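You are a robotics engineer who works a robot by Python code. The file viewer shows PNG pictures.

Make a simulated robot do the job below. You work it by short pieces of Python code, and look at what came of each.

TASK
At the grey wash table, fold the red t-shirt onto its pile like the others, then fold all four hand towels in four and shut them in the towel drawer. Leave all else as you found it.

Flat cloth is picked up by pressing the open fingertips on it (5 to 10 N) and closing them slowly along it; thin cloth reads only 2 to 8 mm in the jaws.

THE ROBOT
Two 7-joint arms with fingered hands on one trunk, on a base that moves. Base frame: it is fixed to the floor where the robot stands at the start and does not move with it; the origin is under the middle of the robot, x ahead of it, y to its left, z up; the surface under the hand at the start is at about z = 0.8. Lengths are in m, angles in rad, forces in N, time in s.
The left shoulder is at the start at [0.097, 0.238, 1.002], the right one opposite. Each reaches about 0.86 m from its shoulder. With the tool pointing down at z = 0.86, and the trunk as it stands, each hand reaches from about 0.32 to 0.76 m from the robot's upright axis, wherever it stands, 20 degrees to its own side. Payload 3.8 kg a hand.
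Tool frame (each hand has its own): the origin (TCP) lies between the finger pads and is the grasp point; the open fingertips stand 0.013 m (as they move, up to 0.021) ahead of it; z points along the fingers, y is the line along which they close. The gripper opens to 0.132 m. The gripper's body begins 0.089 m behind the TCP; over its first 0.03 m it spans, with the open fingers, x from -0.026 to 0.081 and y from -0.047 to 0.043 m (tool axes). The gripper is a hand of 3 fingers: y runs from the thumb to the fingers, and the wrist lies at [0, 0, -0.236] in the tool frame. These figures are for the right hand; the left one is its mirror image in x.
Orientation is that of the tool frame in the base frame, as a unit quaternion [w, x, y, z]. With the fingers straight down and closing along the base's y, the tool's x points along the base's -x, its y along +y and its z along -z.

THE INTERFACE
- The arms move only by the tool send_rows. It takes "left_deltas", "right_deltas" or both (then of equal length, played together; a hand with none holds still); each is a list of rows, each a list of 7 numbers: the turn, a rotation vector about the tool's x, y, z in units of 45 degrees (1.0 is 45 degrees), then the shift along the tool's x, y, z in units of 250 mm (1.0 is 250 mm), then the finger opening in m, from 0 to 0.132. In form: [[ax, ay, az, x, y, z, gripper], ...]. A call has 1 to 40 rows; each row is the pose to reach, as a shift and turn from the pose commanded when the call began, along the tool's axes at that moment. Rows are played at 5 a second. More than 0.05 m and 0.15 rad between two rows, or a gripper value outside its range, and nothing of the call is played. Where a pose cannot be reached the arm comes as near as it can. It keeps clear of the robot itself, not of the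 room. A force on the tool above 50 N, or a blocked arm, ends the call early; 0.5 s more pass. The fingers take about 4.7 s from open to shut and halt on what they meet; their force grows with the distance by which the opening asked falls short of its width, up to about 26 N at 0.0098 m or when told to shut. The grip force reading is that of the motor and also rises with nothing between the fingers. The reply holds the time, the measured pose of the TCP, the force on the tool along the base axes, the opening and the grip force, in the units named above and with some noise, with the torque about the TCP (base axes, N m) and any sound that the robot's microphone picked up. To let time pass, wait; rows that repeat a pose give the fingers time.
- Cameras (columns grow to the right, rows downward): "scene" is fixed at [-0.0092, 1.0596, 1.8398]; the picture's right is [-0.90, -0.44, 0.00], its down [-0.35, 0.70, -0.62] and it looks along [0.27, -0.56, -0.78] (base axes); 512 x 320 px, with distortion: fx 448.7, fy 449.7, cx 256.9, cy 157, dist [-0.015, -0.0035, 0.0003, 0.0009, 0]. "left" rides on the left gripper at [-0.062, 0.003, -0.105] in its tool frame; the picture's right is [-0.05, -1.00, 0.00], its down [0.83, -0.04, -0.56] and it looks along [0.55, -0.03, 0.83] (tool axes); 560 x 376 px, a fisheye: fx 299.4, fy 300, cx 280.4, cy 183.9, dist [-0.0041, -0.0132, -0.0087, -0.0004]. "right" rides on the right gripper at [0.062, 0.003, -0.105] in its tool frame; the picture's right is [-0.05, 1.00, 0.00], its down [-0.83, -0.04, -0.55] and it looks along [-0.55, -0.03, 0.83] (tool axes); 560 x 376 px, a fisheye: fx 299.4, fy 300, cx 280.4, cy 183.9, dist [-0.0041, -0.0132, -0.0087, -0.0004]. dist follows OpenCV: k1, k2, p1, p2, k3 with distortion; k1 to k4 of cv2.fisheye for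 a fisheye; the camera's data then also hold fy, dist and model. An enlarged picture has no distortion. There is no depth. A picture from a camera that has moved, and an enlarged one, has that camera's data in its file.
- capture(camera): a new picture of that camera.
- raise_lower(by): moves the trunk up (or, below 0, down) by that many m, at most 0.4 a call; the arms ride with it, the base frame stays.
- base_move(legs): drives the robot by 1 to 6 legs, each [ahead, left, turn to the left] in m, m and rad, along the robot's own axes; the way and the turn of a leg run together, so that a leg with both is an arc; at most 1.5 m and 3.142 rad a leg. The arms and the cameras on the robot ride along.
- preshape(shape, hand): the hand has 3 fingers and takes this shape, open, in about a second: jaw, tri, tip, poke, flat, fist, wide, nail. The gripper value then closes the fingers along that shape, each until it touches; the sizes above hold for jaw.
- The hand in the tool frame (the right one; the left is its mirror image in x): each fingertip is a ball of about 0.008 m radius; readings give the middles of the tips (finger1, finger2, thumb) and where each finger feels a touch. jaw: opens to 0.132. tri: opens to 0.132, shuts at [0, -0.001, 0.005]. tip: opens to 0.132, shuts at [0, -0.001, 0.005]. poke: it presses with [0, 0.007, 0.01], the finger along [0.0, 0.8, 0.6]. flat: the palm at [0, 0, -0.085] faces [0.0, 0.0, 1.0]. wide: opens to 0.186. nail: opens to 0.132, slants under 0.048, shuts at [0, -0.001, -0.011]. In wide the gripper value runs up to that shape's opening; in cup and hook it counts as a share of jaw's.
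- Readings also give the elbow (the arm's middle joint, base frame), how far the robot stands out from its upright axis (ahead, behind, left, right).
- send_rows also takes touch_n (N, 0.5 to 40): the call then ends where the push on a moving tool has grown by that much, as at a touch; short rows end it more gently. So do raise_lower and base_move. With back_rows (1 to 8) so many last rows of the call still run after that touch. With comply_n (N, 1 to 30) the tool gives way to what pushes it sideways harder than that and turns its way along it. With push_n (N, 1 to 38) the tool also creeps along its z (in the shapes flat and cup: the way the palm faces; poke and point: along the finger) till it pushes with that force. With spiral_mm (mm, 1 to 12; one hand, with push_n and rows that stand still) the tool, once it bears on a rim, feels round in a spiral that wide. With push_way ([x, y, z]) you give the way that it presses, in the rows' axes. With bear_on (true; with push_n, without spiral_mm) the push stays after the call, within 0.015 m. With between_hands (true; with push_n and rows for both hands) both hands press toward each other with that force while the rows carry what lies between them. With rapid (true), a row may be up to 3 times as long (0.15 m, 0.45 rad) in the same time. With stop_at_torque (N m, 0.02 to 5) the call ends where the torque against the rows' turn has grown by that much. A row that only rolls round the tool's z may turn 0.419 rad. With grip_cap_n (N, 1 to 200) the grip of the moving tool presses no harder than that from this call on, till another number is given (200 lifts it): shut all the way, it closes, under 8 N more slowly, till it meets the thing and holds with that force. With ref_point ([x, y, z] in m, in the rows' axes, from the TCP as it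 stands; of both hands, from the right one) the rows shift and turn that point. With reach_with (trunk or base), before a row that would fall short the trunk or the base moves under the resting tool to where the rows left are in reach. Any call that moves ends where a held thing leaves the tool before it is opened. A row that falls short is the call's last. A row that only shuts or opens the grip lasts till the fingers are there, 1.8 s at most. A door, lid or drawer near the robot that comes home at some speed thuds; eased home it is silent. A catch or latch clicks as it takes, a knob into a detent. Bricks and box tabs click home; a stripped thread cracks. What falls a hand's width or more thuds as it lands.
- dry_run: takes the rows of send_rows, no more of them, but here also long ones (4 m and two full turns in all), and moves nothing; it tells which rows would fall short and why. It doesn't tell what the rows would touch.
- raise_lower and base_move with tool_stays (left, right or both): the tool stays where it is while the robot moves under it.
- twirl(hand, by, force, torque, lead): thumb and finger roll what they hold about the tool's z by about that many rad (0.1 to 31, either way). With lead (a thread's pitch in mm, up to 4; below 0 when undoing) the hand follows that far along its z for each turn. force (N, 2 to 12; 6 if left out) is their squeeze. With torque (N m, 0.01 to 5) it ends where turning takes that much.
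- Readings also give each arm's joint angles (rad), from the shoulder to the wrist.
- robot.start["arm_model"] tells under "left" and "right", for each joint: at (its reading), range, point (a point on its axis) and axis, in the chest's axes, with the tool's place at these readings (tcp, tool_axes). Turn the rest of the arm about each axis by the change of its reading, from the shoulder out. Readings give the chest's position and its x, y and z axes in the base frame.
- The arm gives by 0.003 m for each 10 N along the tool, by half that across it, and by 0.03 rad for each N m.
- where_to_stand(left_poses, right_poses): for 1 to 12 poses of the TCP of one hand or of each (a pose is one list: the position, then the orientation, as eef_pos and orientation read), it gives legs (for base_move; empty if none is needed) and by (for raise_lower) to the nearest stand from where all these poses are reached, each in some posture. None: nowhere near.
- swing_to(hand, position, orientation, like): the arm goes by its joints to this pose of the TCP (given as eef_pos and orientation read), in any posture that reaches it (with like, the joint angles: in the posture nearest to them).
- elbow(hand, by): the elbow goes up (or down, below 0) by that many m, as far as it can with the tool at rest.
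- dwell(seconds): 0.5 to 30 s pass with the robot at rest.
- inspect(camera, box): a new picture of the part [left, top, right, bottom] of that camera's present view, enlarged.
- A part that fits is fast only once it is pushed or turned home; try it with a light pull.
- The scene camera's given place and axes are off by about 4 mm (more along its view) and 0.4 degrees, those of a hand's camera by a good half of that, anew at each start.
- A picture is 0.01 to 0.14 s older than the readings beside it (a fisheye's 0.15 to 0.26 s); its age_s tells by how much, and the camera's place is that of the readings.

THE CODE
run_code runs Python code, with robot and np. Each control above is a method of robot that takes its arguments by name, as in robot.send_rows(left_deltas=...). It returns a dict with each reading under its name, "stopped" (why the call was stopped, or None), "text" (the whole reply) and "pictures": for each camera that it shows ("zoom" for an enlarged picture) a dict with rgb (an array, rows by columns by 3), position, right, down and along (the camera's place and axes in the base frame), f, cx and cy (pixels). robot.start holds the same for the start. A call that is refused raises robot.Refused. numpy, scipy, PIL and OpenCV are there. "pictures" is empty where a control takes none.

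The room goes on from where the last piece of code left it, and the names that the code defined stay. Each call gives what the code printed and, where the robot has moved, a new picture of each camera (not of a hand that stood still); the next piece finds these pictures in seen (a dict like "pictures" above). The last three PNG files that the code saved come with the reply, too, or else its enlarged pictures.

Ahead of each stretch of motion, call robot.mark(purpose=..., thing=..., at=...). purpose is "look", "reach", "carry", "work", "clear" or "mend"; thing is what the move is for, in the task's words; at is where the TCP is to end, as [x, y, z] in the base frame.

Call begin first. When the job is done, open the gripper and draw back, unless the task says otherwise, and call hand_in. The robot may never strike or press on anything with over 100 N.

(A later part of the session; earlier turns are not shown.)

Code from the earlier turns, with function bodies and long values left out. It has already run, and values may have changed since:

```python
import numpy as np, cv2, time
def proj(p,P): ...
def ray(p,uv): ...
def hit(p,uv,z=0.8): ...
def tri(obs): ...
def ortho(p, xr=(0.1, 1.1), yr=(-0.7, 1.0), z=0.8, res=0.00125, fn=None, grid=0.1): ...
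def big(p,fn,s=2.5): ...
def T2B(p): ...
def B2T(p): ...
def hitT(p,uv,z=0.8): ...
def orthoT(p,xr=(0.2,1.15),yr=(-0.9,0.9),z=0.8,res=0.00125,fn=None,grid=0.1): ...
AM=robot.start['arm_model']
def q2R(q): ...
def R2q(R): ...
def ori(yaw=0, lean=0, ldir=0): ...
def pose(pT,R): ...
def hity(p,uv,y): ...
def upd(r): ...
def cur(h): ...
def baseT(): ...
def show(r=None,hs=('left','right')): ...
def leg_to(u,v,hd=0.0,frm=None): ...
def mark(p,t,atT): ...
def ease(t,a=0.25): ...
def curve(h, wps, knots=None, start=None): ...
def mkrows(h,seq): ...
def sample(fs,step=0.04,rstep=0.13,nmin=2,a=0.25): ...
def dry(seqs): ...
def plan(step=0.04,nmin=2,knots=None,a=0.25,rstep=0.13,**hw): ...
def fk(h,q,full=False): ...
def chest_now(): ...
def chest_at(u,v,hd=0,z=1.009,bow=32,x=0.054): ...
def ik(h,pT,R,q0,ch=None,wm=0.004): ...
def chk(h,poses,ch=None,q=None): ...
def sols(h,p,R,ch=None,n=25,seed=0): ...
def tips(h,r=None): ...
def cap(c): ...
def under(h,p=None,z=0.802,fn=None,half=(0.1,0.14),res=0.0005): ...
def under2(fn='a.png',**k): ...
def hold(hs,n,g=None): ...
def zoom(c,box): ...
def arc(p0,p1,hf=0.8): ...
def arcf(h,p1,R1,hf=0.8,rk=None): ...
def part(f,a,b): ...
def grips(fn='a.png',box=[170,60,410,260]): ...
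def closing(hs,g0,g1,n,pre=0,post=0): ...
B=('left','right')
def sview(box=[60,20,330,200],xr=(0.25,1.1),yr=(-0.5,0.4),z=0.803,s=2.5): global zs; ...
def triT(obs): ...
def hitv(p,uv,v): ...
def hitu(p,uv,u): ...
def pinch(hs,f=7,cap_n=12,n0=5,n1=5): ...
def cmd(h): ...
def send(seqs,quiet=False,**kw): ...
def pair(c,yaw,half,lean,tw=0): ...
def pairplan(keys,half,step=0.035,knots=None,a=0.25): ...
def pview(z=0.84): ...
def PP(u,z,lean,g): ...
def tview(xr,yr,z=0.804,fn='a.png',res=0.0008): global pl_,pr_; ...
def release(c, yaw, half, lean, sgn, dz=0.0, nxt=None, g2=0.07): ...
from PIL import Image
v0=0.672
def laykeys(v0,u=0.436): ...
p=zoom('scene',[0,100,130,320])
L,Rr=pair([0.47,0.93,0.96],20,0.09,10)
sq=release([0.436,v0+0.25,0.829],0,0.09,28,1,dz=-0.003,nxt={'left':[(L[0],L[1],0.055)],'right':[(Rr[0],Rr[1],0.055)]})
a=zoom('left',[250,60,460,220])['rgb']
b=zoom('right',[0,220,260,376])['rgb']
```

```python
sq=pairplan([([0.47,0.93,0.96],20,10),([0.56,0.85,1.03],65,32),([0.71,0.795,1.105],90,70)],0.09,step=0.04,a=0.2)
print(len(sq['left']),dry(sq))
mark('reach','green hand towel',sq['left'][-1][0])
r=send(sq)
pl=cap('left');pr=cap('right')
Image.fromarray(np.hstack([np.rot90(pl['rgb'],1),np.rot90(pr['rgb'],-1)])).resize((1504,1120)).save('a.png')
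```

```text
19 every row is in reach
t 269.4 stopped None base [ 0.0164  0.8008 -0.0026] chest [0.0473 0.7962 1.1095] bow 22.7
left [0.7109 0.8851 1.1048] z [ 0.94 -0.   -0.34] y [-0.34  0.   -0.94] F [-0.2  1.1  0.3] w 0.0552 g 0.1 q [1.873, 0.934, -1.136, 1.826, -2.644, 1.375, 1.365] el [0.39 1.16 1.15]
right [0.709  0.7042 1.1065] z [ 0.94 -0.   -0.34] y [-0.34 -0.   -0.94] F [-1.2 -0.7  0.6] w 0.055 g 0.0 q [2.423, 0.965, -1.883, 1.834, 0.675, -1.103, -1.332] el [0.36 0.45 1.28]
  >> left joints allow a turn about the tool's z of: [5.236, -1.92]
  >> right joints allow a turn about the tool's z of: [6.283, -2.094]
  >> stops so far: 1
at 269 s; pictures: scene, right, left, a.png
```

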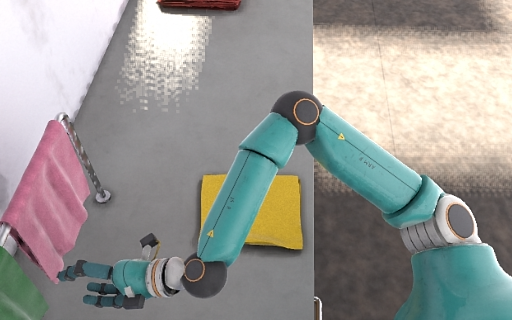

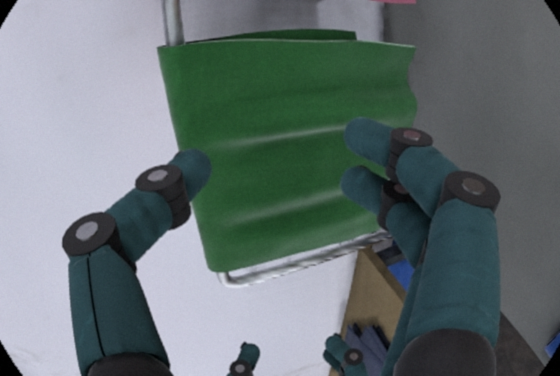

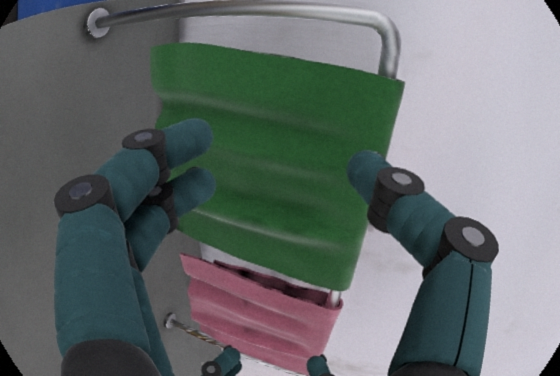

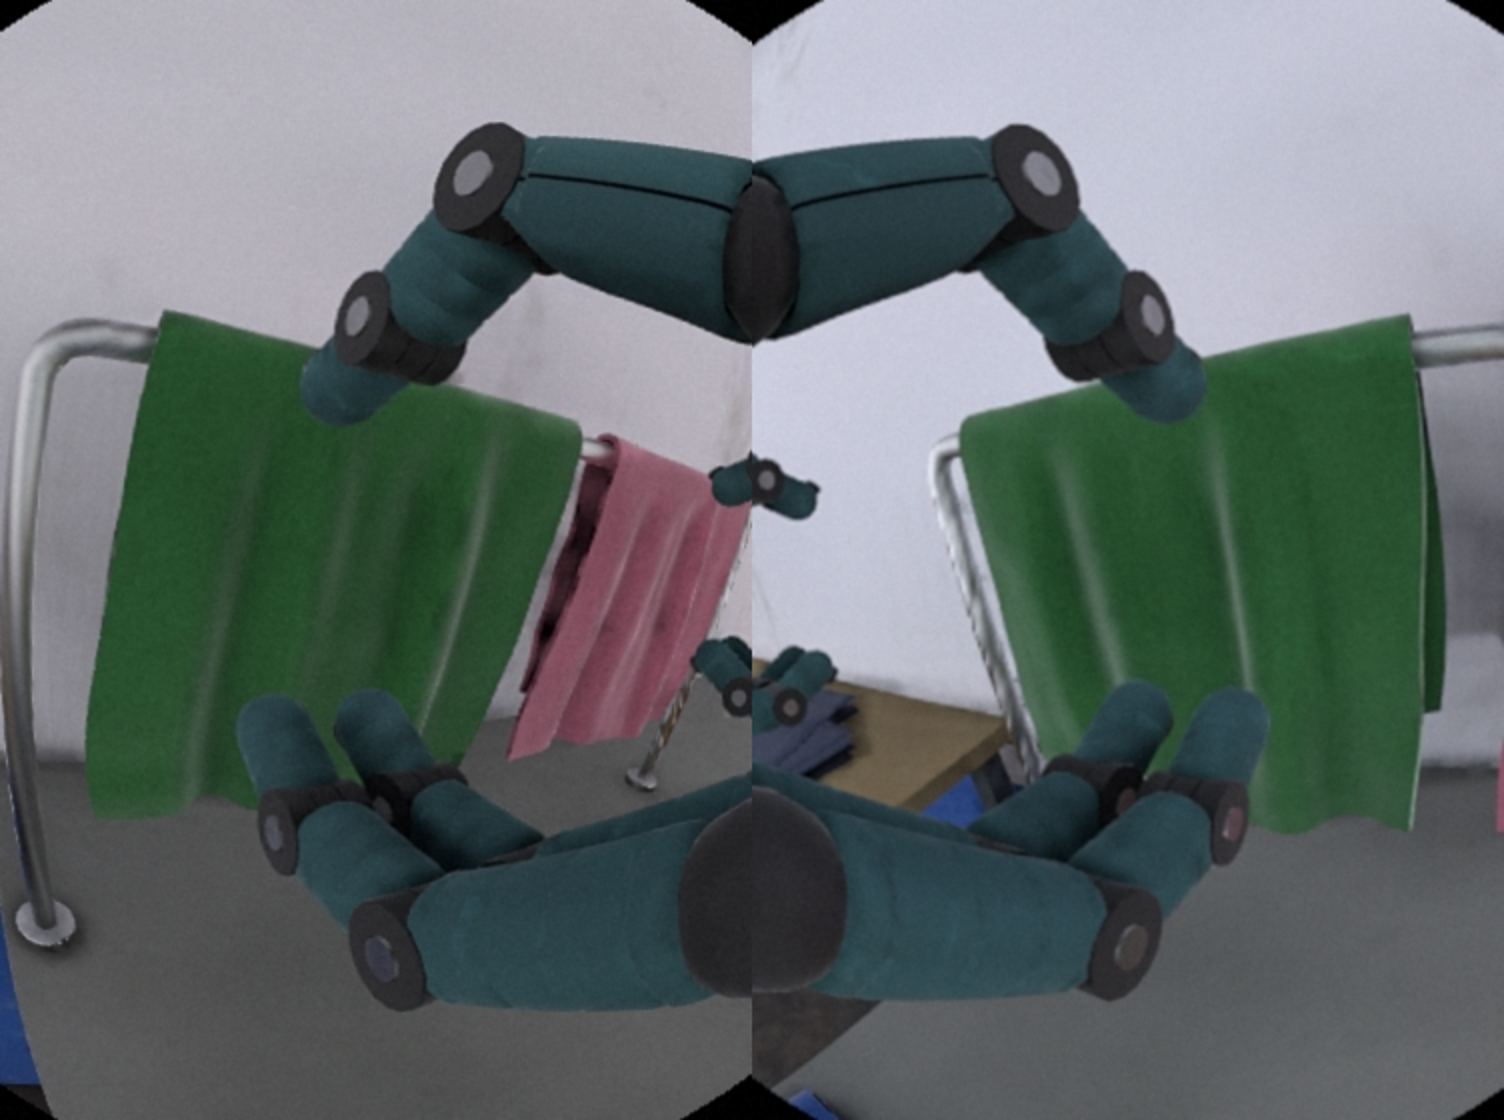

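```python
zr1=zoom('right',[140,0,240,100]);zr2=zoom('right',[330,0,430,100]);zr3=zoom('right',[180,220,280,320])
zl1=zoom('left',[330,10,430,110]);zl2=zoom('left',[80,0,200,120]);zl3=zoom('left',[290,240,390,340]);zl4=zoom('left',[150,210,250,310])
def tile(zs,fn,nc=2):
    ims=[]
    for z in zs:
        im=z['rgb'].copy()
        for x in range(0,im.shape[1],100): cv2.line(im,(x,0),(x,8),(255,255,0),1);cv2.putText(im,str(x),(x+2,20),0,0.4,(255,255,0),1)
        for y in range(0,im.shape[0],100): cv2.line(im,(0,y),(8,y),(255,255,0),1);cv2.putText(im,str(y),(10,y+4),0,0.4,(255,255,0),1)
        ims.append(im)
    H=max(i.shape[0] for i in ims);W=max(i.shape[1] for i in ims)
    ims=[np.pad(i,((0,H-i.shape[0]),(0,W-i.shape[1]),(0,0))) for i in ims]
    while len(ims)%nc: ims.append(ims[0]*0)
    Image.fromarray(np.vstack([np.hstack(ims[i:i+nc]) for i in range(0,len(ims),nc)])).save(fn)
    print([z['rgb'].shape for z in zs])
tile([zr1,zr2,zr3],'a.png',3);tile([zl1,zl2,zl3,zl4],'b.png',2)
```

```text
[(560, 560, 3), (560, 560, 3), (560, 560, 3)]
[(560, 560, 3), (560, 560, 3), (560, 560, 3), (560, 560, 3)]
at 269 s; pictures: a.png, b.png
```

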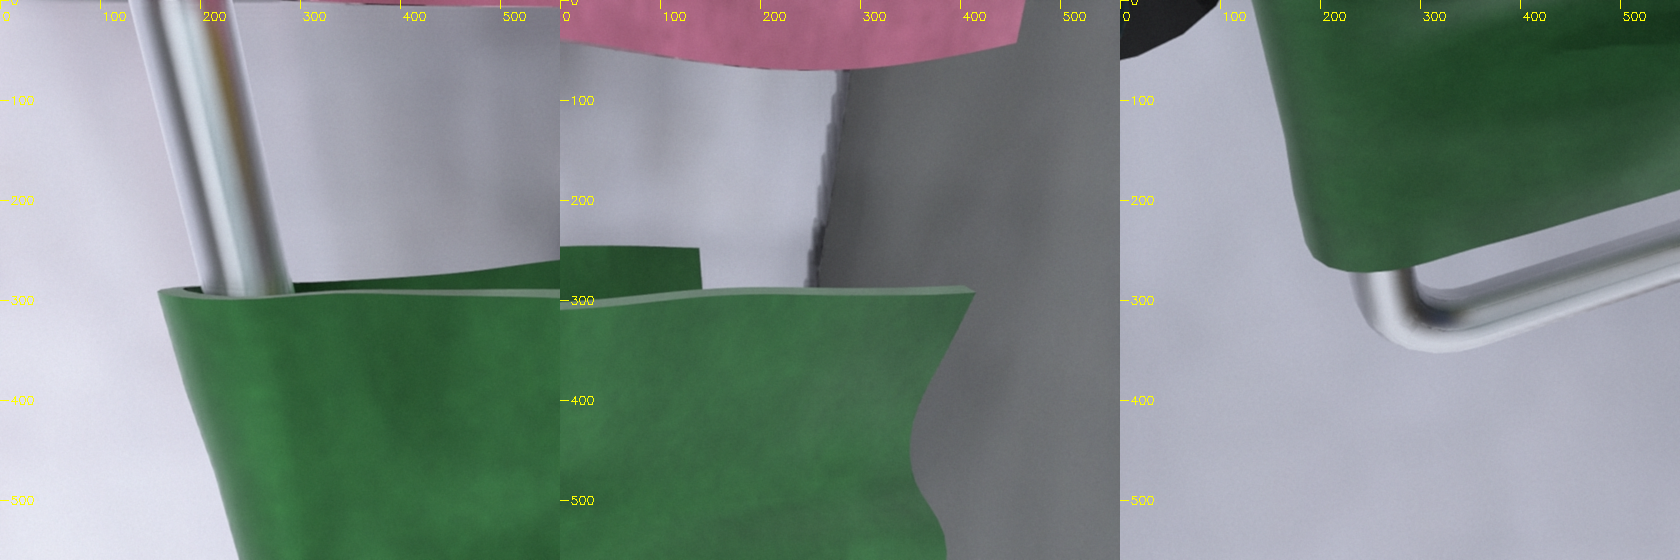

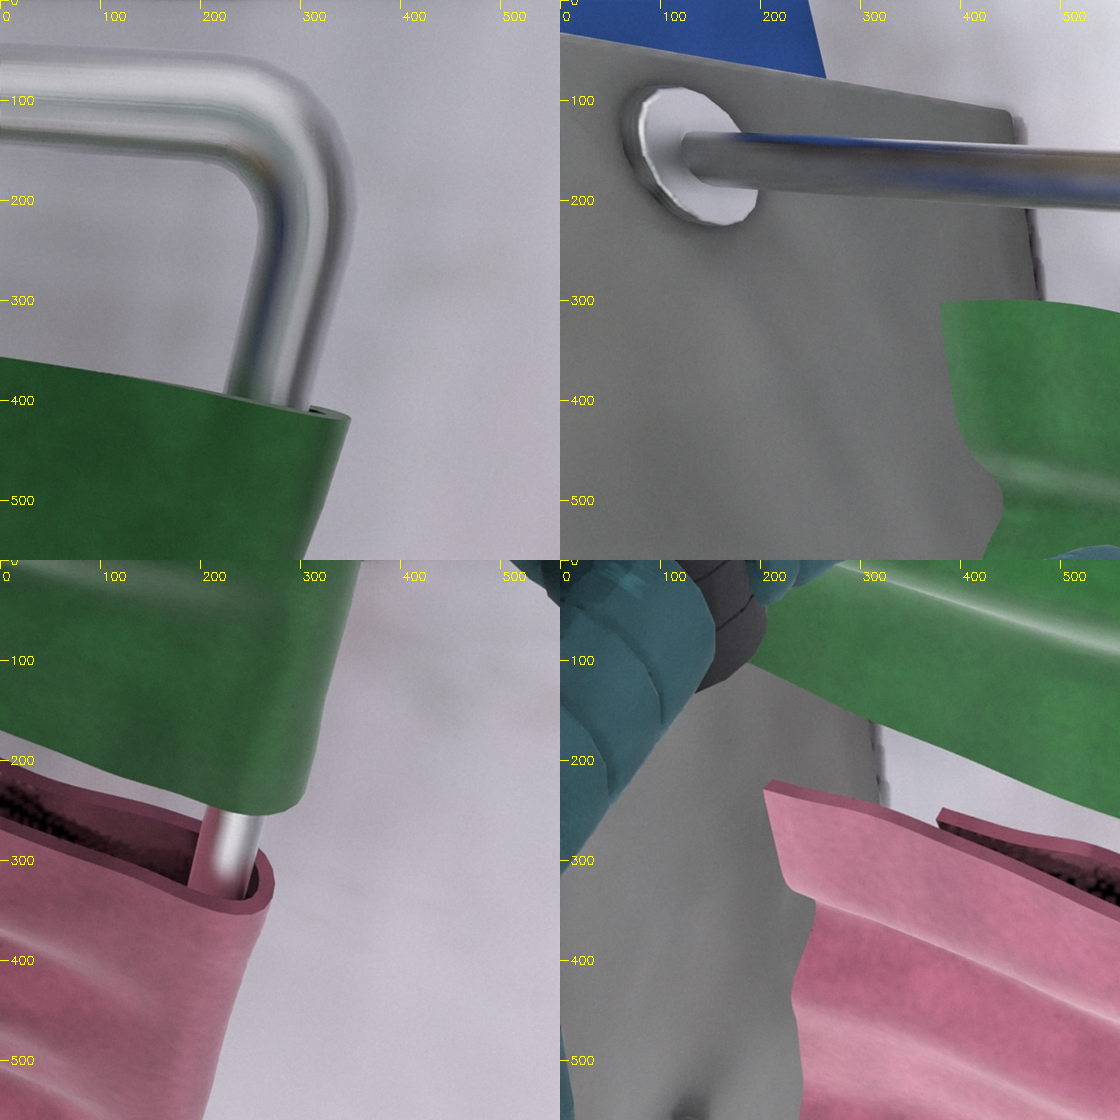

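```python
print('rod by right cam',hitu(zr1,(247,290),0.863),hitu(zr1,(181,2),0.863), 'edges',hitu(zr1,(203,290),0.863),hitu(zr1,(293,285),0.863),'towel top',hitu(zr1,(159,290),0.863))
print('rod by left cam',hitu(zl1,(267,400),0.863),hitu(zl1,(226,394),0.863),hitu(zl1,(308,408),0.863),'towel top',hitu(zl1,(350,417),0.863),hitu(zl3,(232,270),0.863))
print('top right corner tri',triT([(zr1,(159,290)),(zl3,(303,238))]))
print('top left corner tri',triT([(zl1,(350,417)),(zr3,(190,252))]))
print('post foot',hitT(zl2,(140,158),0.805))
for u in (0.835,0.85,0.865): print('front hem R',hitu(zr2,(413,292),u),'L',hitu(zl2,(380,303),u),'pinkL',hitu(zl4,(204,228),u))
for u in (0.865,0.878,0.89): print('back hem R',hitu(zr2,(139,248),u),'pinkL',hitu(zl4,(378,260),u))
zs=zoom('scene',[0,200,110,320]);tile([zs],'a.png',1)
```

```text
rod by right cam [[0.863  0.6618 1.1401]] [[0.863  0.6191 1.1394]] edges [[0.863  0.6612 1.1477]] [[0.863  0.6617 1.1317]] towel top [[0.863  0.6605 1.1552]]
rod by left cam [[0.863  0.899  1.1419]] [[0.863  0.8992 1.1342]] [[0.863  0.8985 1.1496]] towel top [[0.863  0.8979 1.1574]] [[0.863  0.6134 1.1434]]
top right corner tri (array([0.8447, 0.6593, 1.1559]), array([0.0018, 0.0018]))
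top left corner tri (array([0.8498, 0.9005, 1.1565]), array([0.0002, 0.0002]))
post foot [[0.8611 0.9437 0.805 ]]
front hem R [[0.835  0.6774 0.9169]] L [[0.835  0.9104 0.924 ]] pinkL [[0.835  0.6249 0.9181]]
front hem R [[0.85   0.6798 0.9021]] L [[0.85   0.908  0.9096]] pinkL [[0.85   0.6031 0.9033]]
front hem R [[0.865  0.6821 0.8872]] L [[0.865  0.9055 0.8952]] pinkL [[0.865  0.5813 0.8885]]
back hem R [[0.865  0.6659 0.9717]] pinkL [[0.865  0.5954 0.9555]]
back hem R [[0.878  0.6671 0.9631]] pinkL [[0.878  0.5773 0.9461]]
back hem R [[0.89   0.6682 0.9552]] pinkL [[0.89   0.5606 0.9374]]
[(320, 512, 3)]
at 269 s; pictures: a.png
```

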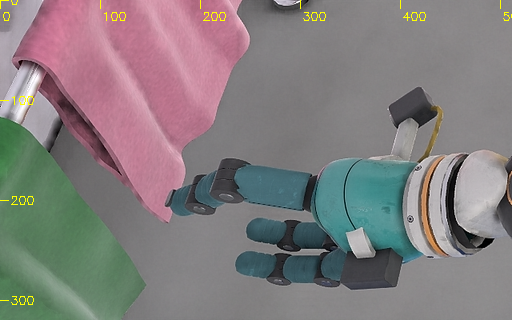

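```python
print('green front R',triT([(zr2,(413,292)),(zs,(145,285))]))
print('pink front L',triT([(zl4,(204,228)),(zs,(169,221))]))
print('pink back L',triT([(zl4,(378,260)),(zs,(120,178))]))
print('rod at green edge',triT([(zr1,(247,290)),(zs,(10,120))]))
print('rod at pink edge',triT([(zl3,(222,325)),(zs,(33,68))]))
print(B2T(zr1['position']),B2T(zl1['position']),B2T(zs['position']))
for h in B: print(tips(h))
```

```text
green front R (array([0.8539, 0.6805, 0.8979]), array([0.0003, 0.0003]))
pink front L (array([0.8339, 0.636 , 0.9256]), array([0.0057, 0.0057]))
pink back L (array([0.8596, 0.6191, 0.968 ]), array([0.0098, 0.0098]))
rod at green edge (array([0.8603, 0.6612, 1.1403]), array([0.0005, 0.0005]))
rod at pink edge (array([0.8495, 0.6215, 1.1462]), array([0.0087, 0.0087]))
[0.6097 0.6426 1.1403] [0.613  0.9469 1.1374] [0.386  0.9868 1.8398]
[[0.7038 0.8978 1.0701]
 [0.7029 0.8727 1.0705]
 [0.7272 0.8853 1.1383]]
[[0.7021 0.693  1.0725]
 [0.7022 0.7153 1.0718]
 [0.7253 0.7048 1.1399]]
at 269 s; pictures: none, as the robot has not moved
```

```python
LN=82
zt=np.array([np.sin(np.radians(LN)),0,-np.cos(np.radians(LN))]);up=np.array([np.cos(np.radians(LN)),0,np.sin(np.radians(LN))])
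rod=np.array([0.860,0.78,1.1405])
c=rod-0.042*zt-0.004*up
L,Rr=pair(c,90,0.08,LN);L1,R1=pair(c-0.04*zt-[0,0,0.004],90,0.083,LN-2)
sq=plan(left=[(L1[0],L1[1],0.048),(L[0],L[1],0.044)],right=[(R1[0],R1[1],0.048),(Rr[0],Rr[1],0.044)],step=0.025,nmin=8)
print(len(sq['left']),dry(sq))
mark('reach','green hand towel',L[0])
r=send(sq)
pl2=cap('left');pr2=cap('right')
yl=zoom('left',[200,0,400,200]);yr=zoom('right',[160,0,360,200]);tile([yl,yr],'a.png')
```

```text
8 every row is in reach
t 271.5 stopped None base [ 0.0164  0.8008 -0.0026] chest [0.0466 0.7961 1.1108] bow 22.5
left [0.8183 0.8601 1.1423] z [ 0.99 -0.   -0.14] y [-0.14  0.   -0.99] F [-0.1  1.2  0.3] w 0.0441 g 0.1 q [1.953, 0.738, -1.258, 1.342, -2.864, 1.054, 1.408] el [0.41 1.1  1.15]
right [0.8165 0.6987 1.1436] z [ 0.99 -0.01 -0.14] y [-0.14  0.   -0.99] F [-0.7 -0.8  0.7] w 0.0445 g 0.0 q [2.309, 0.82, -1.881, 1.4, 0.456, -0.897, -1.316] el [0.38 0.49 1.25]
  >> left joints allow a turn about the tool's z of: [5.411, -1.571]
  >> right joints allow a turn about the tool's z of: [6.283, -2.269]
  >> stops so far: 1
[(560, 560, 3), (560, 560, 3)]
at 271 s; pictures: scene, right, left, a.png
```

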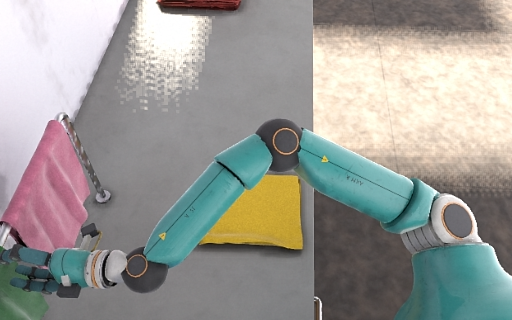

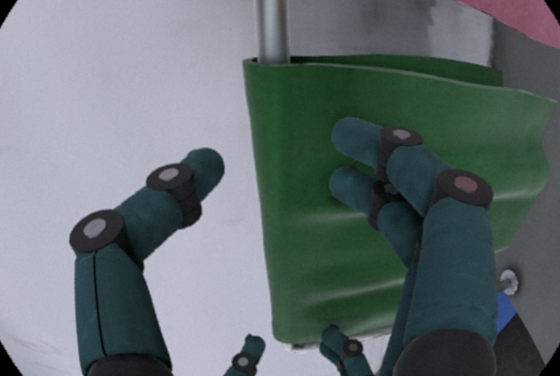

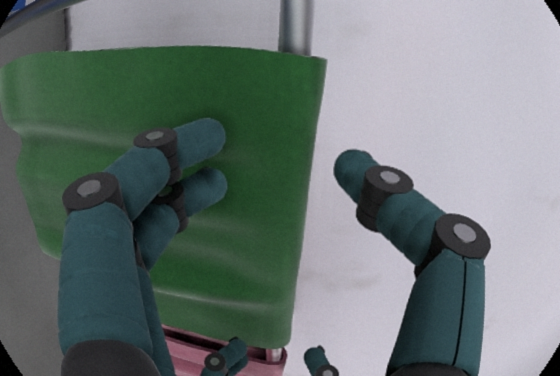

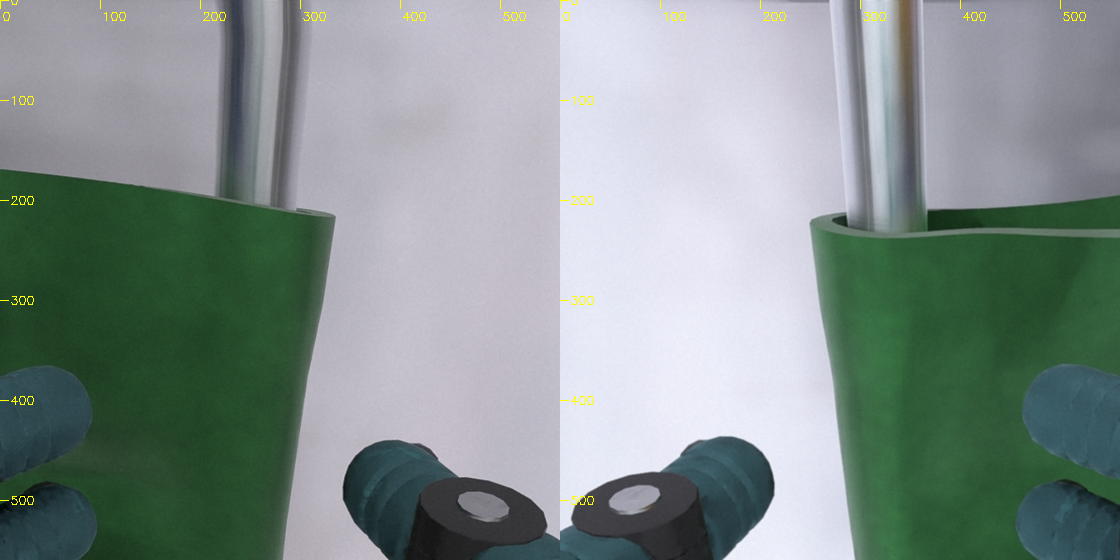

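```python
for u in (0.855,0.860,0.865):
    a=hitu(yl,(215,195),u)[0];b=hitu(yl,(297,205),u)[0];a0=hitu(zl1,(226,394),u)[0];b0=hitu(zl1,(308,408),u)[0]
    print(u,'L near',a.round(4),b.round(4),'d',(b-a)[2].round(4),'far',a0.round(4),b0.round(4),(b0-a0)[2].round(4),'top',hitu(yl,(335,217),u)[0].round(4),hitu(yl,(303,440),u)[0].round(4))
    a=hitu(yr,(368,225),u)[0];b=hitu(yr,(287,225),u)[0];a0=hitu(zr1,(293,285),u)[0];b0=hitu(zr1,(203,290),u)[0]
    print(u,'R near',a.round(4),b.round(4),'d',(b-a)[2].round(4),'far',a0.round(4),b0.round(4),(b0-a0)[2].round(4),'top',hitu(yr,(251,222),u)[0].round(4),hitu(yr,(283,440),u)[0].round(4))
print(triT([(yl,(335,217)),(zl1,(350,417))]),triT([(yr,(251,222)),(zr1,(159,290))]))
for h in B: print(tips(h))
tl=tips('left')[2];tr=tips('right')[2]
print('thumb underside by camera',hitu(yl,(343,485),tl[0]),hitu(yr,(214,482),tr[0]))
```

```text
0.855 L near [0.855  0.9008 1.1345] [0.855  0.9002 1.1499] d 0.0155 far [0.855  0.9007 1.1343] [0.855  0.9001 1.1492] 0.0149 top [0.855  0.8986 1.1572] [0.855  0.8521 1.1568]
0.855 R near [0.855  0.6627 1.1323] [0.855  0.6614 1.1482] d 0.0159 far [0.855  0.6611 1.132 ] [0.855  0.6606 1.1475] 0.0155 top [0.855  0.6604 1.1551] [0.855  0.7071 1.1537]
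0.86 L near [0.86   0.9    1.1338] [0.86   0.8994 1.1498] d 0.016 far [0.86   0.8998 1.1343] [0.86   0.8991 1.1495] 0.0152 top [0.86   0.8978 1.1574] [0.86   0.8496 1.1569]
0.86 R near [0.86   0.6636 1.1315] [0.86   0.6623 1.148 ] d 0.0164 far [0.86   0.6614 1.1318] [0.86   0.6609 1.1477] 0.0159 top [0.86   0.6612 1.155 ] [0.86   0.7095 1.1536]
0.865 L near [0.865  0.8993 1.1331] [0.865  0.8987 1.1497] d 0.0166 far [0.865  0.8988 1.1342] [0.865  0.8981 1.1497] 0.0155 top [0.865  0.897  1.1575] [0.865  0.8471 1.157 ]
0.865 R near [0.865  0.6645 1.1307] [0.865  0.6631 1.1477] d 0.017 far [0.865  0.6618 1.1316] [0.865  0.6613 1.1478] 0.0162 top [0.865 0.662 1.155] [0.865  0.7119 1.1535]
(array([0.8684, 0.8966, 1.1577]), array([0.0002, 0.0002])) (array([0.8538, 0.66  , 1.1549]), array([0.0002, 0.0002]))
[[0.8195 0.8723 1.1122]
 [0.8189 0.8485 1.1117]
 [0.8258 0.8607 1.1725]]
[[0.8177 0.6869 1.1128]
 [0.8183 0.7105 1.113 ]
 [0.824  0.6985 1.1738]]
thumb underside by camera [[0.8258 0.8584 1.1644]] [[0.824  0.6988 1.1677]]
at 271 s; pictures: none, as the robot has not moved
```

```python
RODS={'left':np.array([0.861,0.860,1.142]),'right':np.array([0.858,0.700,1.138])}
Rg=ori(90,LN,0)
def rodpose(h,x,g,th=0.0195):
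    # tip middles x along the tool axis from the rod's centre; thumb middle th above the rod's axis
    return (RODS[h]+(x-0.005)*zt+(th-(g/2+0.0085))*up,Rg,g)
sq=plan(step=0.007,nmin=8,a=0.15,**{h:[rodpose(h,-0.02,0.038),rodpose(h,0.001,0.038)] for h in B})
print(len(sq['left']),dry(sq))
mark('reach','green hand towel',sq['left'][-1][0])
r=send(sq,touch_n=14)
print(r['text'][-900:])
yl=zoom('left',[180,0,420,240]);yr=zoom('right',[140,0,380,240]);tile([yl,yr],'a.png')
```

```text
8 every row is in reach
t 273.7 stopped None base [ 0.0164  0.8008 -0.0026] chest [0.0467 0.7961 1.1107] bow 22.6
left [0.8561 0.8596 1.1343] z [ 0.99  0.   -0.14] y [-0.14 -0.   -0.99] F [-0.5  1.1  0.6] w 0.0389 g 0.1 q [1.957, 0.649, -1.258, 1.115, -2.868, 0.916, 1.374] el [0.41 1.07 1.15]
right [0.8514 0.6984 1.1319] z [ 0.99 -0.01 -0.14] y [-0.14  0.   -0.99] F [-1.7 -0.7  1.3] w 0.0394 g 0.1 q [2.253, 0.738, -1.876, 1.203, 0.461, -0.791, -1.349] el [0.39 0.51 1.23]
  >> left joints allow a turn about the tool's z of: [5.236, -1.571]
  >> right joints allow a turn about the tool's z of: [6.283, -2.094]
  >> stops so far: 1
 -2.868, 0.916, 1.374]
left_elbow: [-0.016, 1.1499, 1.1451]
right_eef_pos: [0.5301, 0.9652, 1.1319]
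right_orientation: [-0.541, 0.625, -0.426, 0.368]
right_contact_force: [-1.3, -1.3, 1.3]
right_torque: [-0.04, 0.12, 0.12]
right_gripper_width: 0.0394
right_grasp_force: 0.1
right_shape: jaw
right_fingertips: [[0.0113, 0.0272, 0.0049], [-0.0122, 0.0282, 0.0052], [0.0, -0.0278, 0.0033]]
right_joint angles: [2.253, 0.738, -1.876, 1.203, 0.461, -0.791, -1.349]
right_elbow: [0.1759, 0.621, 1.227]
left joints allow a turn about the tool's z of: [5.236, -1.571]
right joints allow a turn about the tool's z of: [6.283, -2.094]
trunk travel left (down, up): [-0.409, 0.073]
robot x, y, heading: [-0.283, 0.7493, 0.379]
stands out: [0.86, 0.28, 0.35, 0.36]
chest position: [-0.2531, 0.7562, 1.1107]
chest axes: [[0.8577, 0.3425, -0.3835], [-0.3708, 0.9287, 0.0], [0.3562, 0.1422, 0.9235]]
stops so far: 1
[(560, 560, 3), (560, 560, 3)]
at 274 s; pictures: scene, right, left, a.png
```

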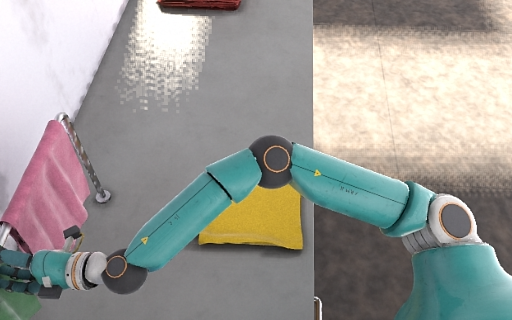

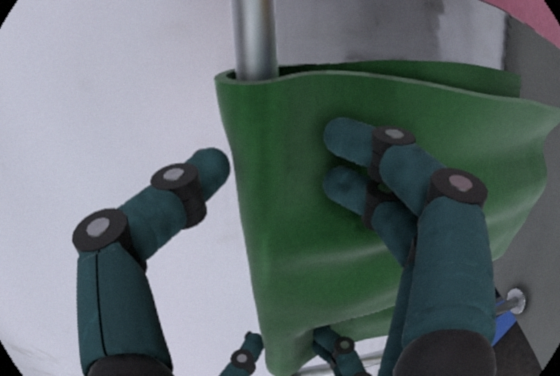

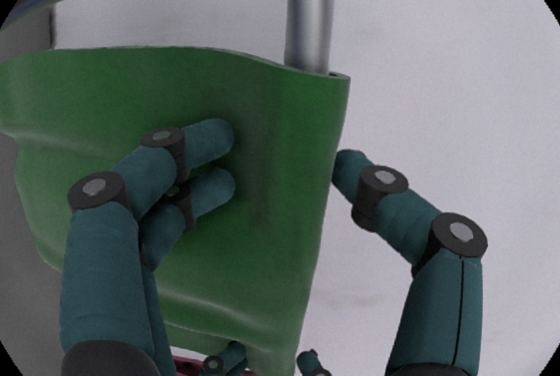

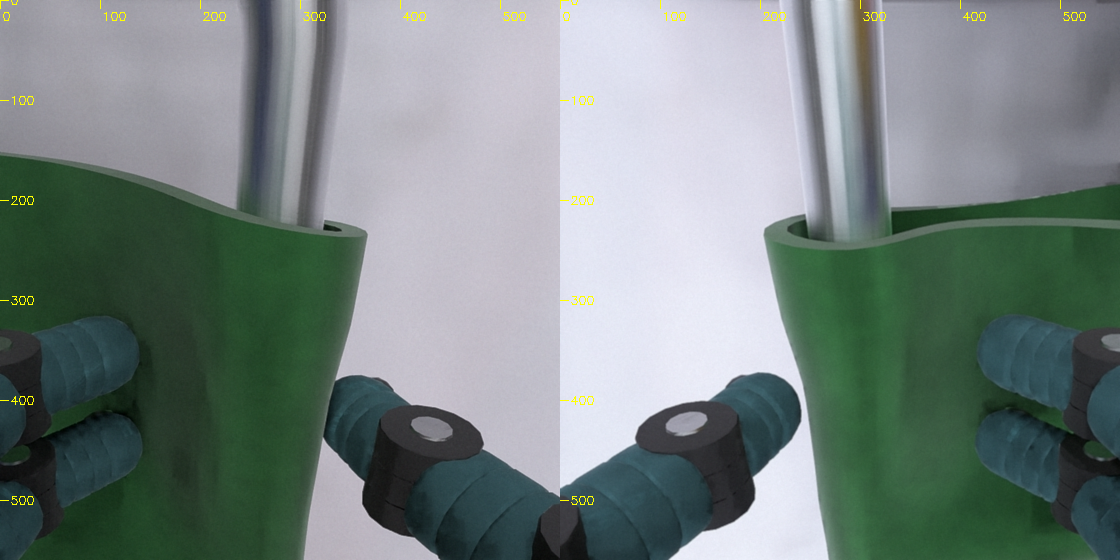

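```python
for u in (0.852,0.856,0.860,0.864):
    a=hitu(yl,(237,205),u)[0];b=hitu(yl,(325,215),u)[0]
    print(u,'L',a.round(4),b.round(4),'d',(b-a)[2].round(4),'mid',((a+b)/2)[2].round(4),'top',hitu(yl,(367,234),u)[0].round(4))
    a=hitu(yr,(331,225),u)[0];b=hitu(yr,(245,228),u)[0]
    print(u,'R',a.round(4),b.round(4),'d',(b-a)[2].round(4),'mid',((a+b)/2)[2].round(4),'top',hitu(yr,(205,233),u)[0].round(4))
for h in B: print(tips(h))
z2=zoom('right',[440,30,560,150]);zs2=zoom('scene',[0,200,110,320]);tile([z2,zs2],'a.png')
```

```text
0.852 L [0.852  0.902  1.1345] [0.852  0.9016 1.1492] d 0.0147 mid 1.1418 top [0.852  0.8992 1.1565]
0.852 R [0.852  0.6598 1.1318] [0.852  0.659  1.1472] d 0.0154 mid 1.1395 top [0.852  0.6593 1.1543]
0.856 L [0.856  0.9012 1.1341] [0.856  0.9008 1.1493] d 0.0153 mid 1.1417 top [0.856  0.8983 1.1569]
0.856 R [0.856  0.6607 1.1314] [0.856  0.6599 1.1473] d 0.0159 mid 1.1393 top [0.856  0.6601 1.1546]
0.86 L [0.86   0.9005 1.1336] [0.86   0.9    1.1495] d 0.0159 mid 1.1416 top [0.86   0.8974 1.1574]
0.86 R [0.86   0.6615 1.1309] [0.86   0.6607 1.1474] d 0.0165 mid 1.1391 top [0.86   0.6609 1.155 ]
0.864 L [0.864  0.8997 1.1332] [0.864  0.8992 1.1496] d 0.0165 mid 1.1414 top [0.864  0.8965 1.1578]
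0.864 R [0.864  0.6624 1.1304] [0.864  0.6615 1.1475] d 0.0171 mid 1.1389 top [0.864  0.6618 1.1553]
[[0.8571 0.8708 1.1069]
 [0.8572 0.848  1.1068]
 [0.8648 0.8608 1.1618]]
[[0.8523 0.6871 1.1043]
 [0.8526 0.7106 1.1033]
 [0.8587 0.6983 1.1589]]
[(560, 560, 3), (320, 512, 3)]
at 275 s; pictures: a.png
```

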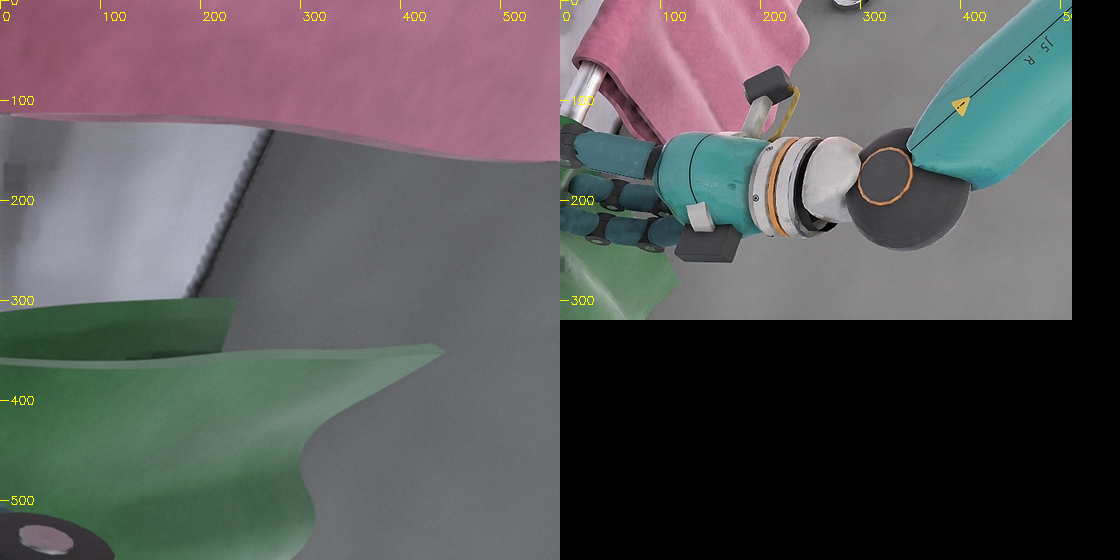

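```python
RODS={'left':np.array([0.8605,0.860,1.1417]),'right':np.array([0.8585,0.700,1.1372])}
steps=[(-0.007,0.038,0.0198),(-0.013,0.038,0.018),(-0.013,0.038,0.0155),(-0.009,0.038,0.0152),(-0.005,0.038,0.0156),(-0.001,0.038,0.016),(0.002,0.038,0.0163),(0.002,0.038,0.0165)]
sq={h:[rodpose(h,*s) for s in steps] for h in B}
mark('work','green hand towel',sq['left'][-1][0])
r=send(sq,touch_n=20)
print([l for l in r['text'].split('\n') if 'touch' in l or 'feel' in l])
yl=zoom('left',[180,0,420,240]);yr=zoom('right',[140,0,380,240]);z3=zoom('right',[440,30,560,150]);tile([yl,yr,z3],'a.png',3)
```

```text
t 277.8 stopped None base [ 0.0164  0.8008 -0.0026] chest [0.0462 0.7962 1.1111] bow 22.5
left [0.8558 0.8603 1.1313] z [ 0.99 -0.   -0.14] y [-0.14 -0.   -0.99] F [-0.6  1.2  3.1] w 0.0384 g 0.1 q [1.962, 0.653, -1.286, 1.117, -2.866, 0.911, 1.398] el [0.41 1.07 1.15]
right [0.8528 0.6986 1.1278] z [ 0.99 -0.01 -0.14] y [-0.14  0.   -0.99] F [-1.6 -0.9  1.8] w 0.0389 g 0.0 q [2.248, 0.73, -1.887, 1.192, 0.452, -0.785, -1.333] el [0.4  0.51 1.23]
  >> left joints allow a turn about the tool's z of: [5.236, -1.571]
  >> right joints allow a turn about the tool's z of: [6.283, -2.094]
  >> stops so far: 1
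[]
[(560, 560, 3), (560, 560, 3), (560, 560, 3)]
at 278 s; pictures: scene, right, a.png
```

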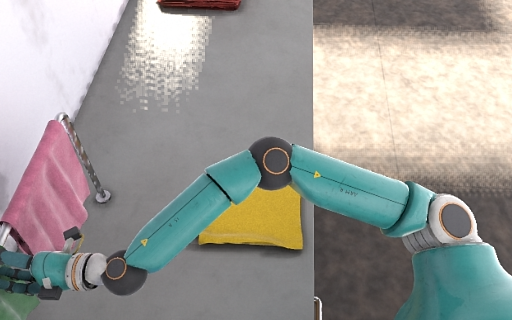

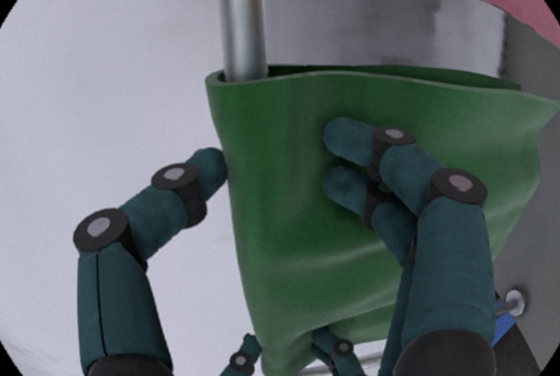

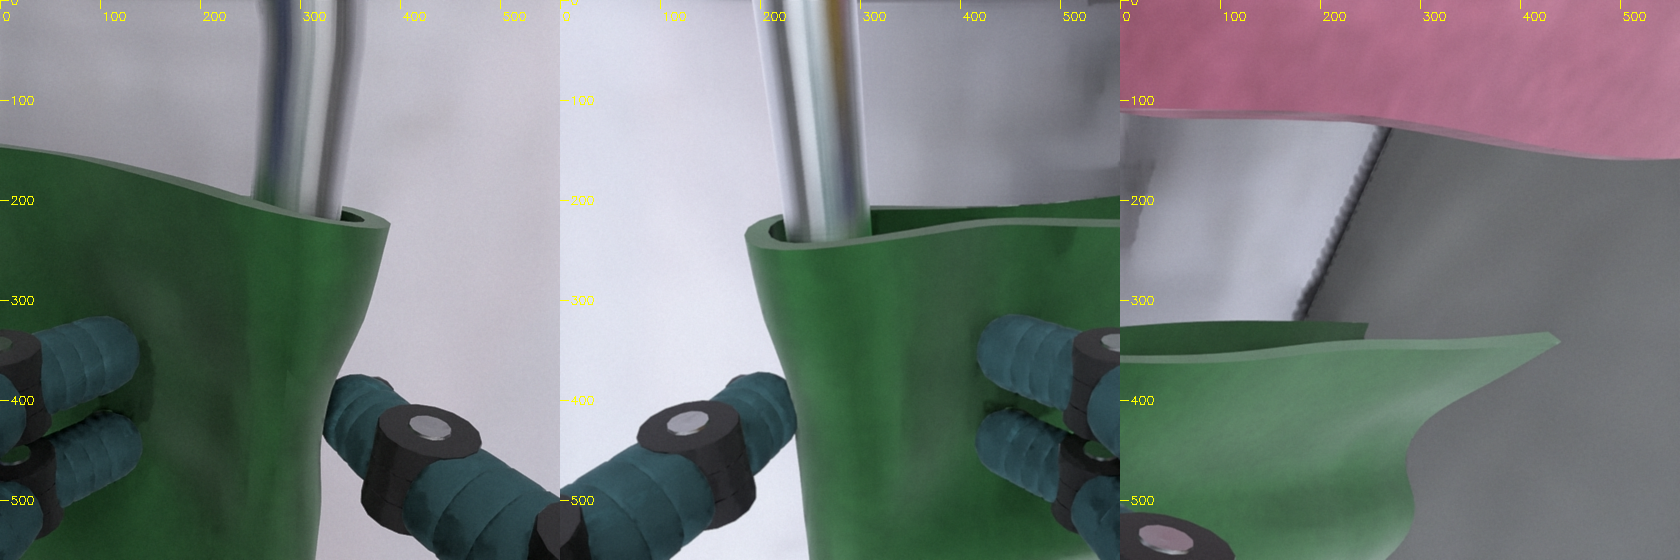

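```python
def rodc(h,x,y): return (RODS[h]+(x-0.005)*zt+y*up,Rg,0.0)
ys=[-0.010,-0.008,-0.006,-0.004,-0.002,-0.001,0,0]
sq={h:[rodc(h,0.002,y) for y in ys] for h in B}
mark('work','green hand towel',sq['left'][-1][0])
r=send(sq,grip_cap_n=9)
print([l for l in r['text'].split('\n') if 'touch' in l or 'feel' in l])
yl=zoom('left',[180,0,420,240]);yr=zoom('right',[140,0,380,240]);tile([yl,yr],'a.png',2)
```

```text
t 280.2 stopped None base [ 0.0164  0.8008 -0.0026] chest [0.0476 0.796  1.1108] bow 22.6
left [0.859  0.86   1.1395] z [ 0.99  0.   -0.14] y [-0.14  0.   -0.99] F [-0.1  1.3 -5.7] w 0.0229 g 0.2 q [1.977, 0.649, -1.281, 1.098, -2.843, 0.906, 1.374] el [0.41 1.07 1.15]
right [0.8551 0.6991 1.1353] z [ 0.99 -0.   -0.14] y [-0.14 -0.   -0.99] F [-3.5 -1.9 -5.3] w 0.0158 g 8.9 q [2.262, 0.73, -1.885, 1.18, 0.476, -0.775, -1.358] el [0.39 0.51 1.23]
  >> left joints allow a turn about the tool's z of: [5.236, -1.571]
  >> right joints allow a turn about the tool's z of: [6.283, -2.094]
  >> stops so far: 1
[]
[(560, 560, 3), (560, 560, 3)]
at 280 s; pictures: scene, right, left, a.png
```

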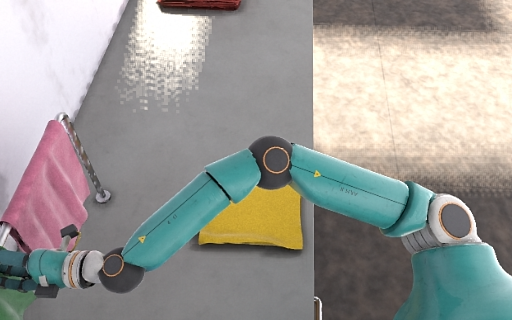

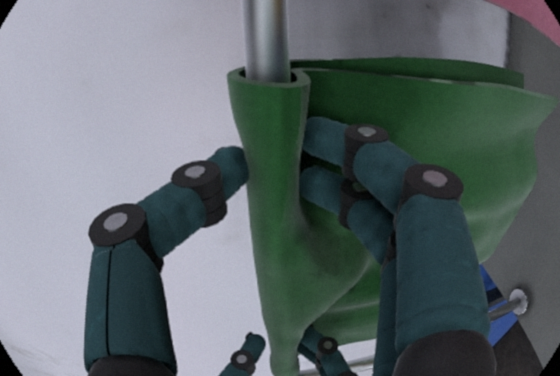

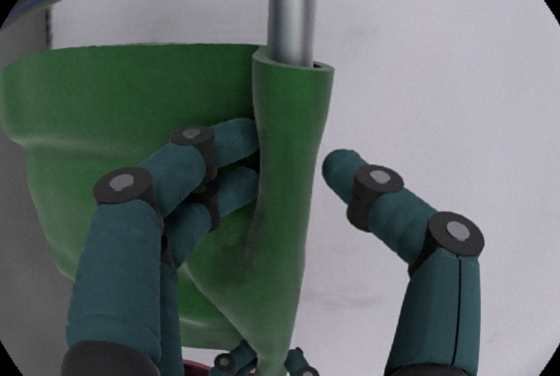

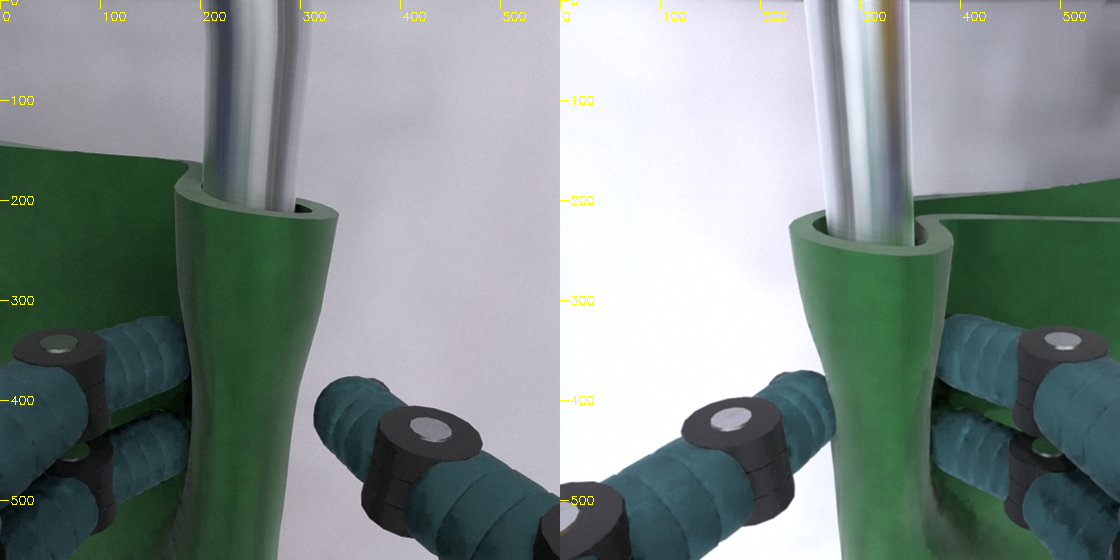

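```python
print(r['text'])
r2=robot.capture(camera='left');print(r2['text'][:300])
```

```text
time_s: 280.2
left_eef_pos: [0.477, 1.118, 1.1395]
left_orientation: [-0.544, 0.625, -0.423, 0.367]
left_contact_force: [-0.6, 1.2, -5.7]
left_torque: [-0.06, 0.04, -0.19]
left_gripper_width: 0.0229
left_grasp_force: 0.2
left_shape: jaw
left_fingertips: [[-0.0116, 0.0166, 0.0067], [0.0121, 0.0162, 0.0062], [-0.0001, -0.0263, 0.0041]]
left_joint angles: [1.977, 0.649, -1.281, 1.098, -2.843, 0.906, 1.374]
left_elbow: [-0.0151, 1.1479, 1.151]
right_eef_pos: [0.5333, 0.9673, 1.1353]
right_orientation: [-0.541, 0.626, -0.425, 0.368]
right_contact_force: [-2.5, -3.1, -5.3]
right_torque: [-0.05, 0.1, 0.16]
right_gripper_width: 0.0158
right_grasp_force: 8.9
right_shape: jaw
right_fingertips: [[0.0112, 0.0179, 0.0063], [-0.0123, 0.0166, 0.0059], [-0.0003, -0.0191, 0.0037]]
right_joint angles: [2.262, 0.73, -1.885, 1.18, 0.476, -0.775, -1.358]
right_elbow: [0.1749, 0.6239, 1.229]
left joints allow a turn about the tool's z of: [5.236, -1.571]
right joints allow a turn about the tool's z of: [6.283, -2.094]
trunk travel left (down, up): [-0.409, 0.073]
robot x, y, heading: [-0.283, 0.7493, 0.379]
stands out: [0.86, 0.28, 0.34, 0.36]
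chest position: [-0.2522, 0.7565, 1.1108]
chest axes: [[0.8576, 0.3424, -0.3838], [-0.3707, 0.9287, 0.0001], [0.3565, 0.1422, 0.9234]]
stops so far: 1
taken
at 281 s; pictures: none, as the robot has not moved
```

```python
RODS['left'][2]-=0.002;RODS['right'][2]-=0.0018
sq={h:[rodc(h,0.002,y) for y in (0.001,0,0,0)] for h in B}
r=send(sq,grip_cap_n=9)
print(r['left_fingertips'],r['right_fingertips'])
yl=zoom('left',[180,0,420,240]);yr=zoom('right',[140,0,380,240]);tile([yl,yr],'a.png',2)
```

```text
t 281.9 stopped None base [ 0.0164  0.8008 -0.0026] chest [0.0475 0.796  1.1109] bow 22.6
left [0.8586 0.86   1.1409] z [ 0.99  0.   -0.14] y [-0.14  0.   -0.99] F [3.7 0.8 0.4] w 0.0106 g 9.2 q [1.979, 0.649, -1.281, 1.098, -2.841, 0.906, 1.372] el [0.41 1.07 1.15]
right [0.8552 0.6991 1.1352] z [ 0.99 -0.   -0.14] y [-0.14  0.   -0.99] F [-4.3 -1.7 -3.1] w 0.0159 g 8.8 q [2.258, 0.73, -1.883, 1.18, 0.469, -0.775, -1.353] el [0.39 0.51 1.23]
  >> left_mean force: [3.01, 2.07, 0.36]
  >> right_mean force: [-3.3, -3.08, -3.35]
  >> left joints allow a turn about the tool's z of: [5.236, -1.571]
  >> right joints allow a turn about the tool's z of: [6.283, -2.094]
  >> stops so far: 1
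[[-0.0123, 0.0175, 0.0076], [0.011, 0.0159, 0.0075], [0.0001, -0.0176, 0.0054]] [[0.0112, 0.0179, 0.0063], [-0.0123, 0.0166, 0.0059], [-0.0003, -0.0191, 0.0037]]
[(560, 560, 3), (560, 560, 3)]
at 282 s; pictures: scene, left, a.png
```

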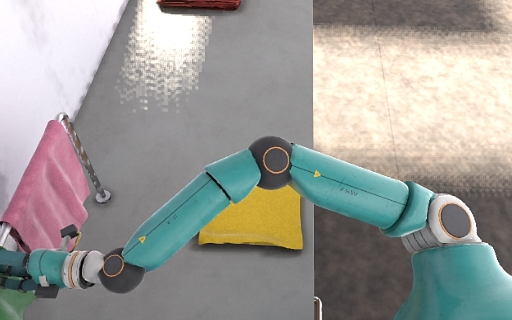

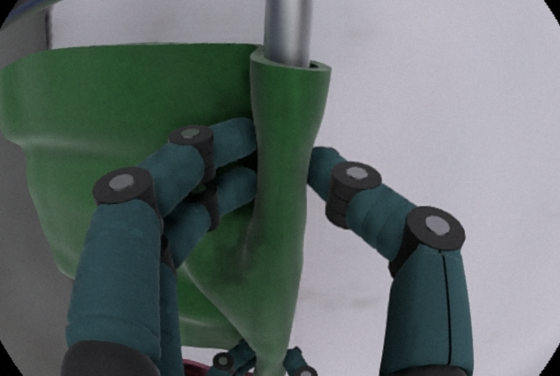

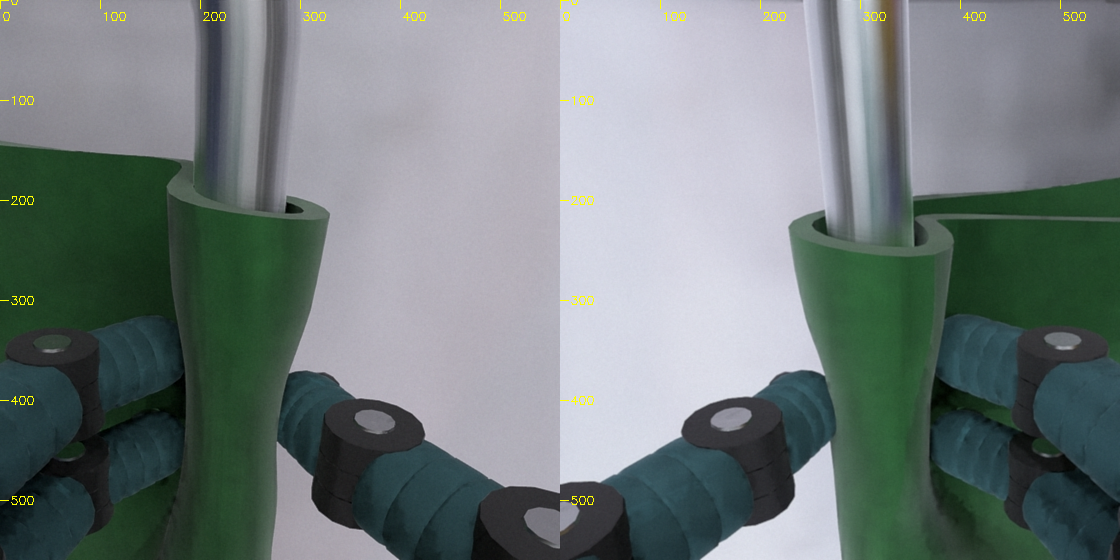

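```python
xs=np.r_[np.linspace(0.0005,-0.018,15),-0.020,-0.023,-0.026,-0.028]
sq={'left':[rodc('left',x-0.001,0) for x in xs],'right':[rodc('right',x+0.001*min(1,i/4),-0.0008) for i,x in enumerate(xs)]}
mark('work','green hand towel',sq['left'][-1][0])
r=send(sq,grip_cap_n=12)
print(r['left_fingertips'],r['right_fingertips'])
yl=zoom('left',[180,0,420,240]);yr=zoom('right',[140,0,380,240]);tile([yl,yr],'a.png',2)
```

```text
t 286.7 stopped None base [ 0.0164  0.8008 -0.0026] chest [0.0467 0.796  1.1109] bow 22.5
left [0.826  0.8603 1.1467] z [ 0.99 -0.   -0.14] y [-0.14 -0.01 -0.99] F [0.1 1.3 0.3] w 0.0085 g 11.9 q [1.981, 0.731, -1.29, 1.297, -2.836, 1.019, 1.421] el [0.41 1.1  1.16]
right [0.8262 0.6995 1.1395] z [ 0.99 -0.01 -0.14] y [-0.14  0.   -0.99] F [-0.7 -0.4  0.7] w 0.0083 g 11.8 q [2.288, 0.798, -1.876, 1.347, 0.445, -0.873, -1.319] el [0.39 0.49 1.24]
  >> left joints allow a turn about the tool's z of: [5.236, -1.571]
  >> right joints allow a turn about the tool's z of: [6.283, -2.269]
  >> stops so far: 1
[[-0.0114, 0.0093, 0.0038], [0.0121, 0.011, 0.0046], [-0.0001, -0.0079, 0.002]] [[0.0117, 0.0089, 0.0037], [-0.0114, 0.0079, 0.0043], [-0.0001, -0.0109, 0.0025]]
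[(560, 560, 3), (560, 560, 3)]
at 287 s; pictures: scene, right, left, a.png
```

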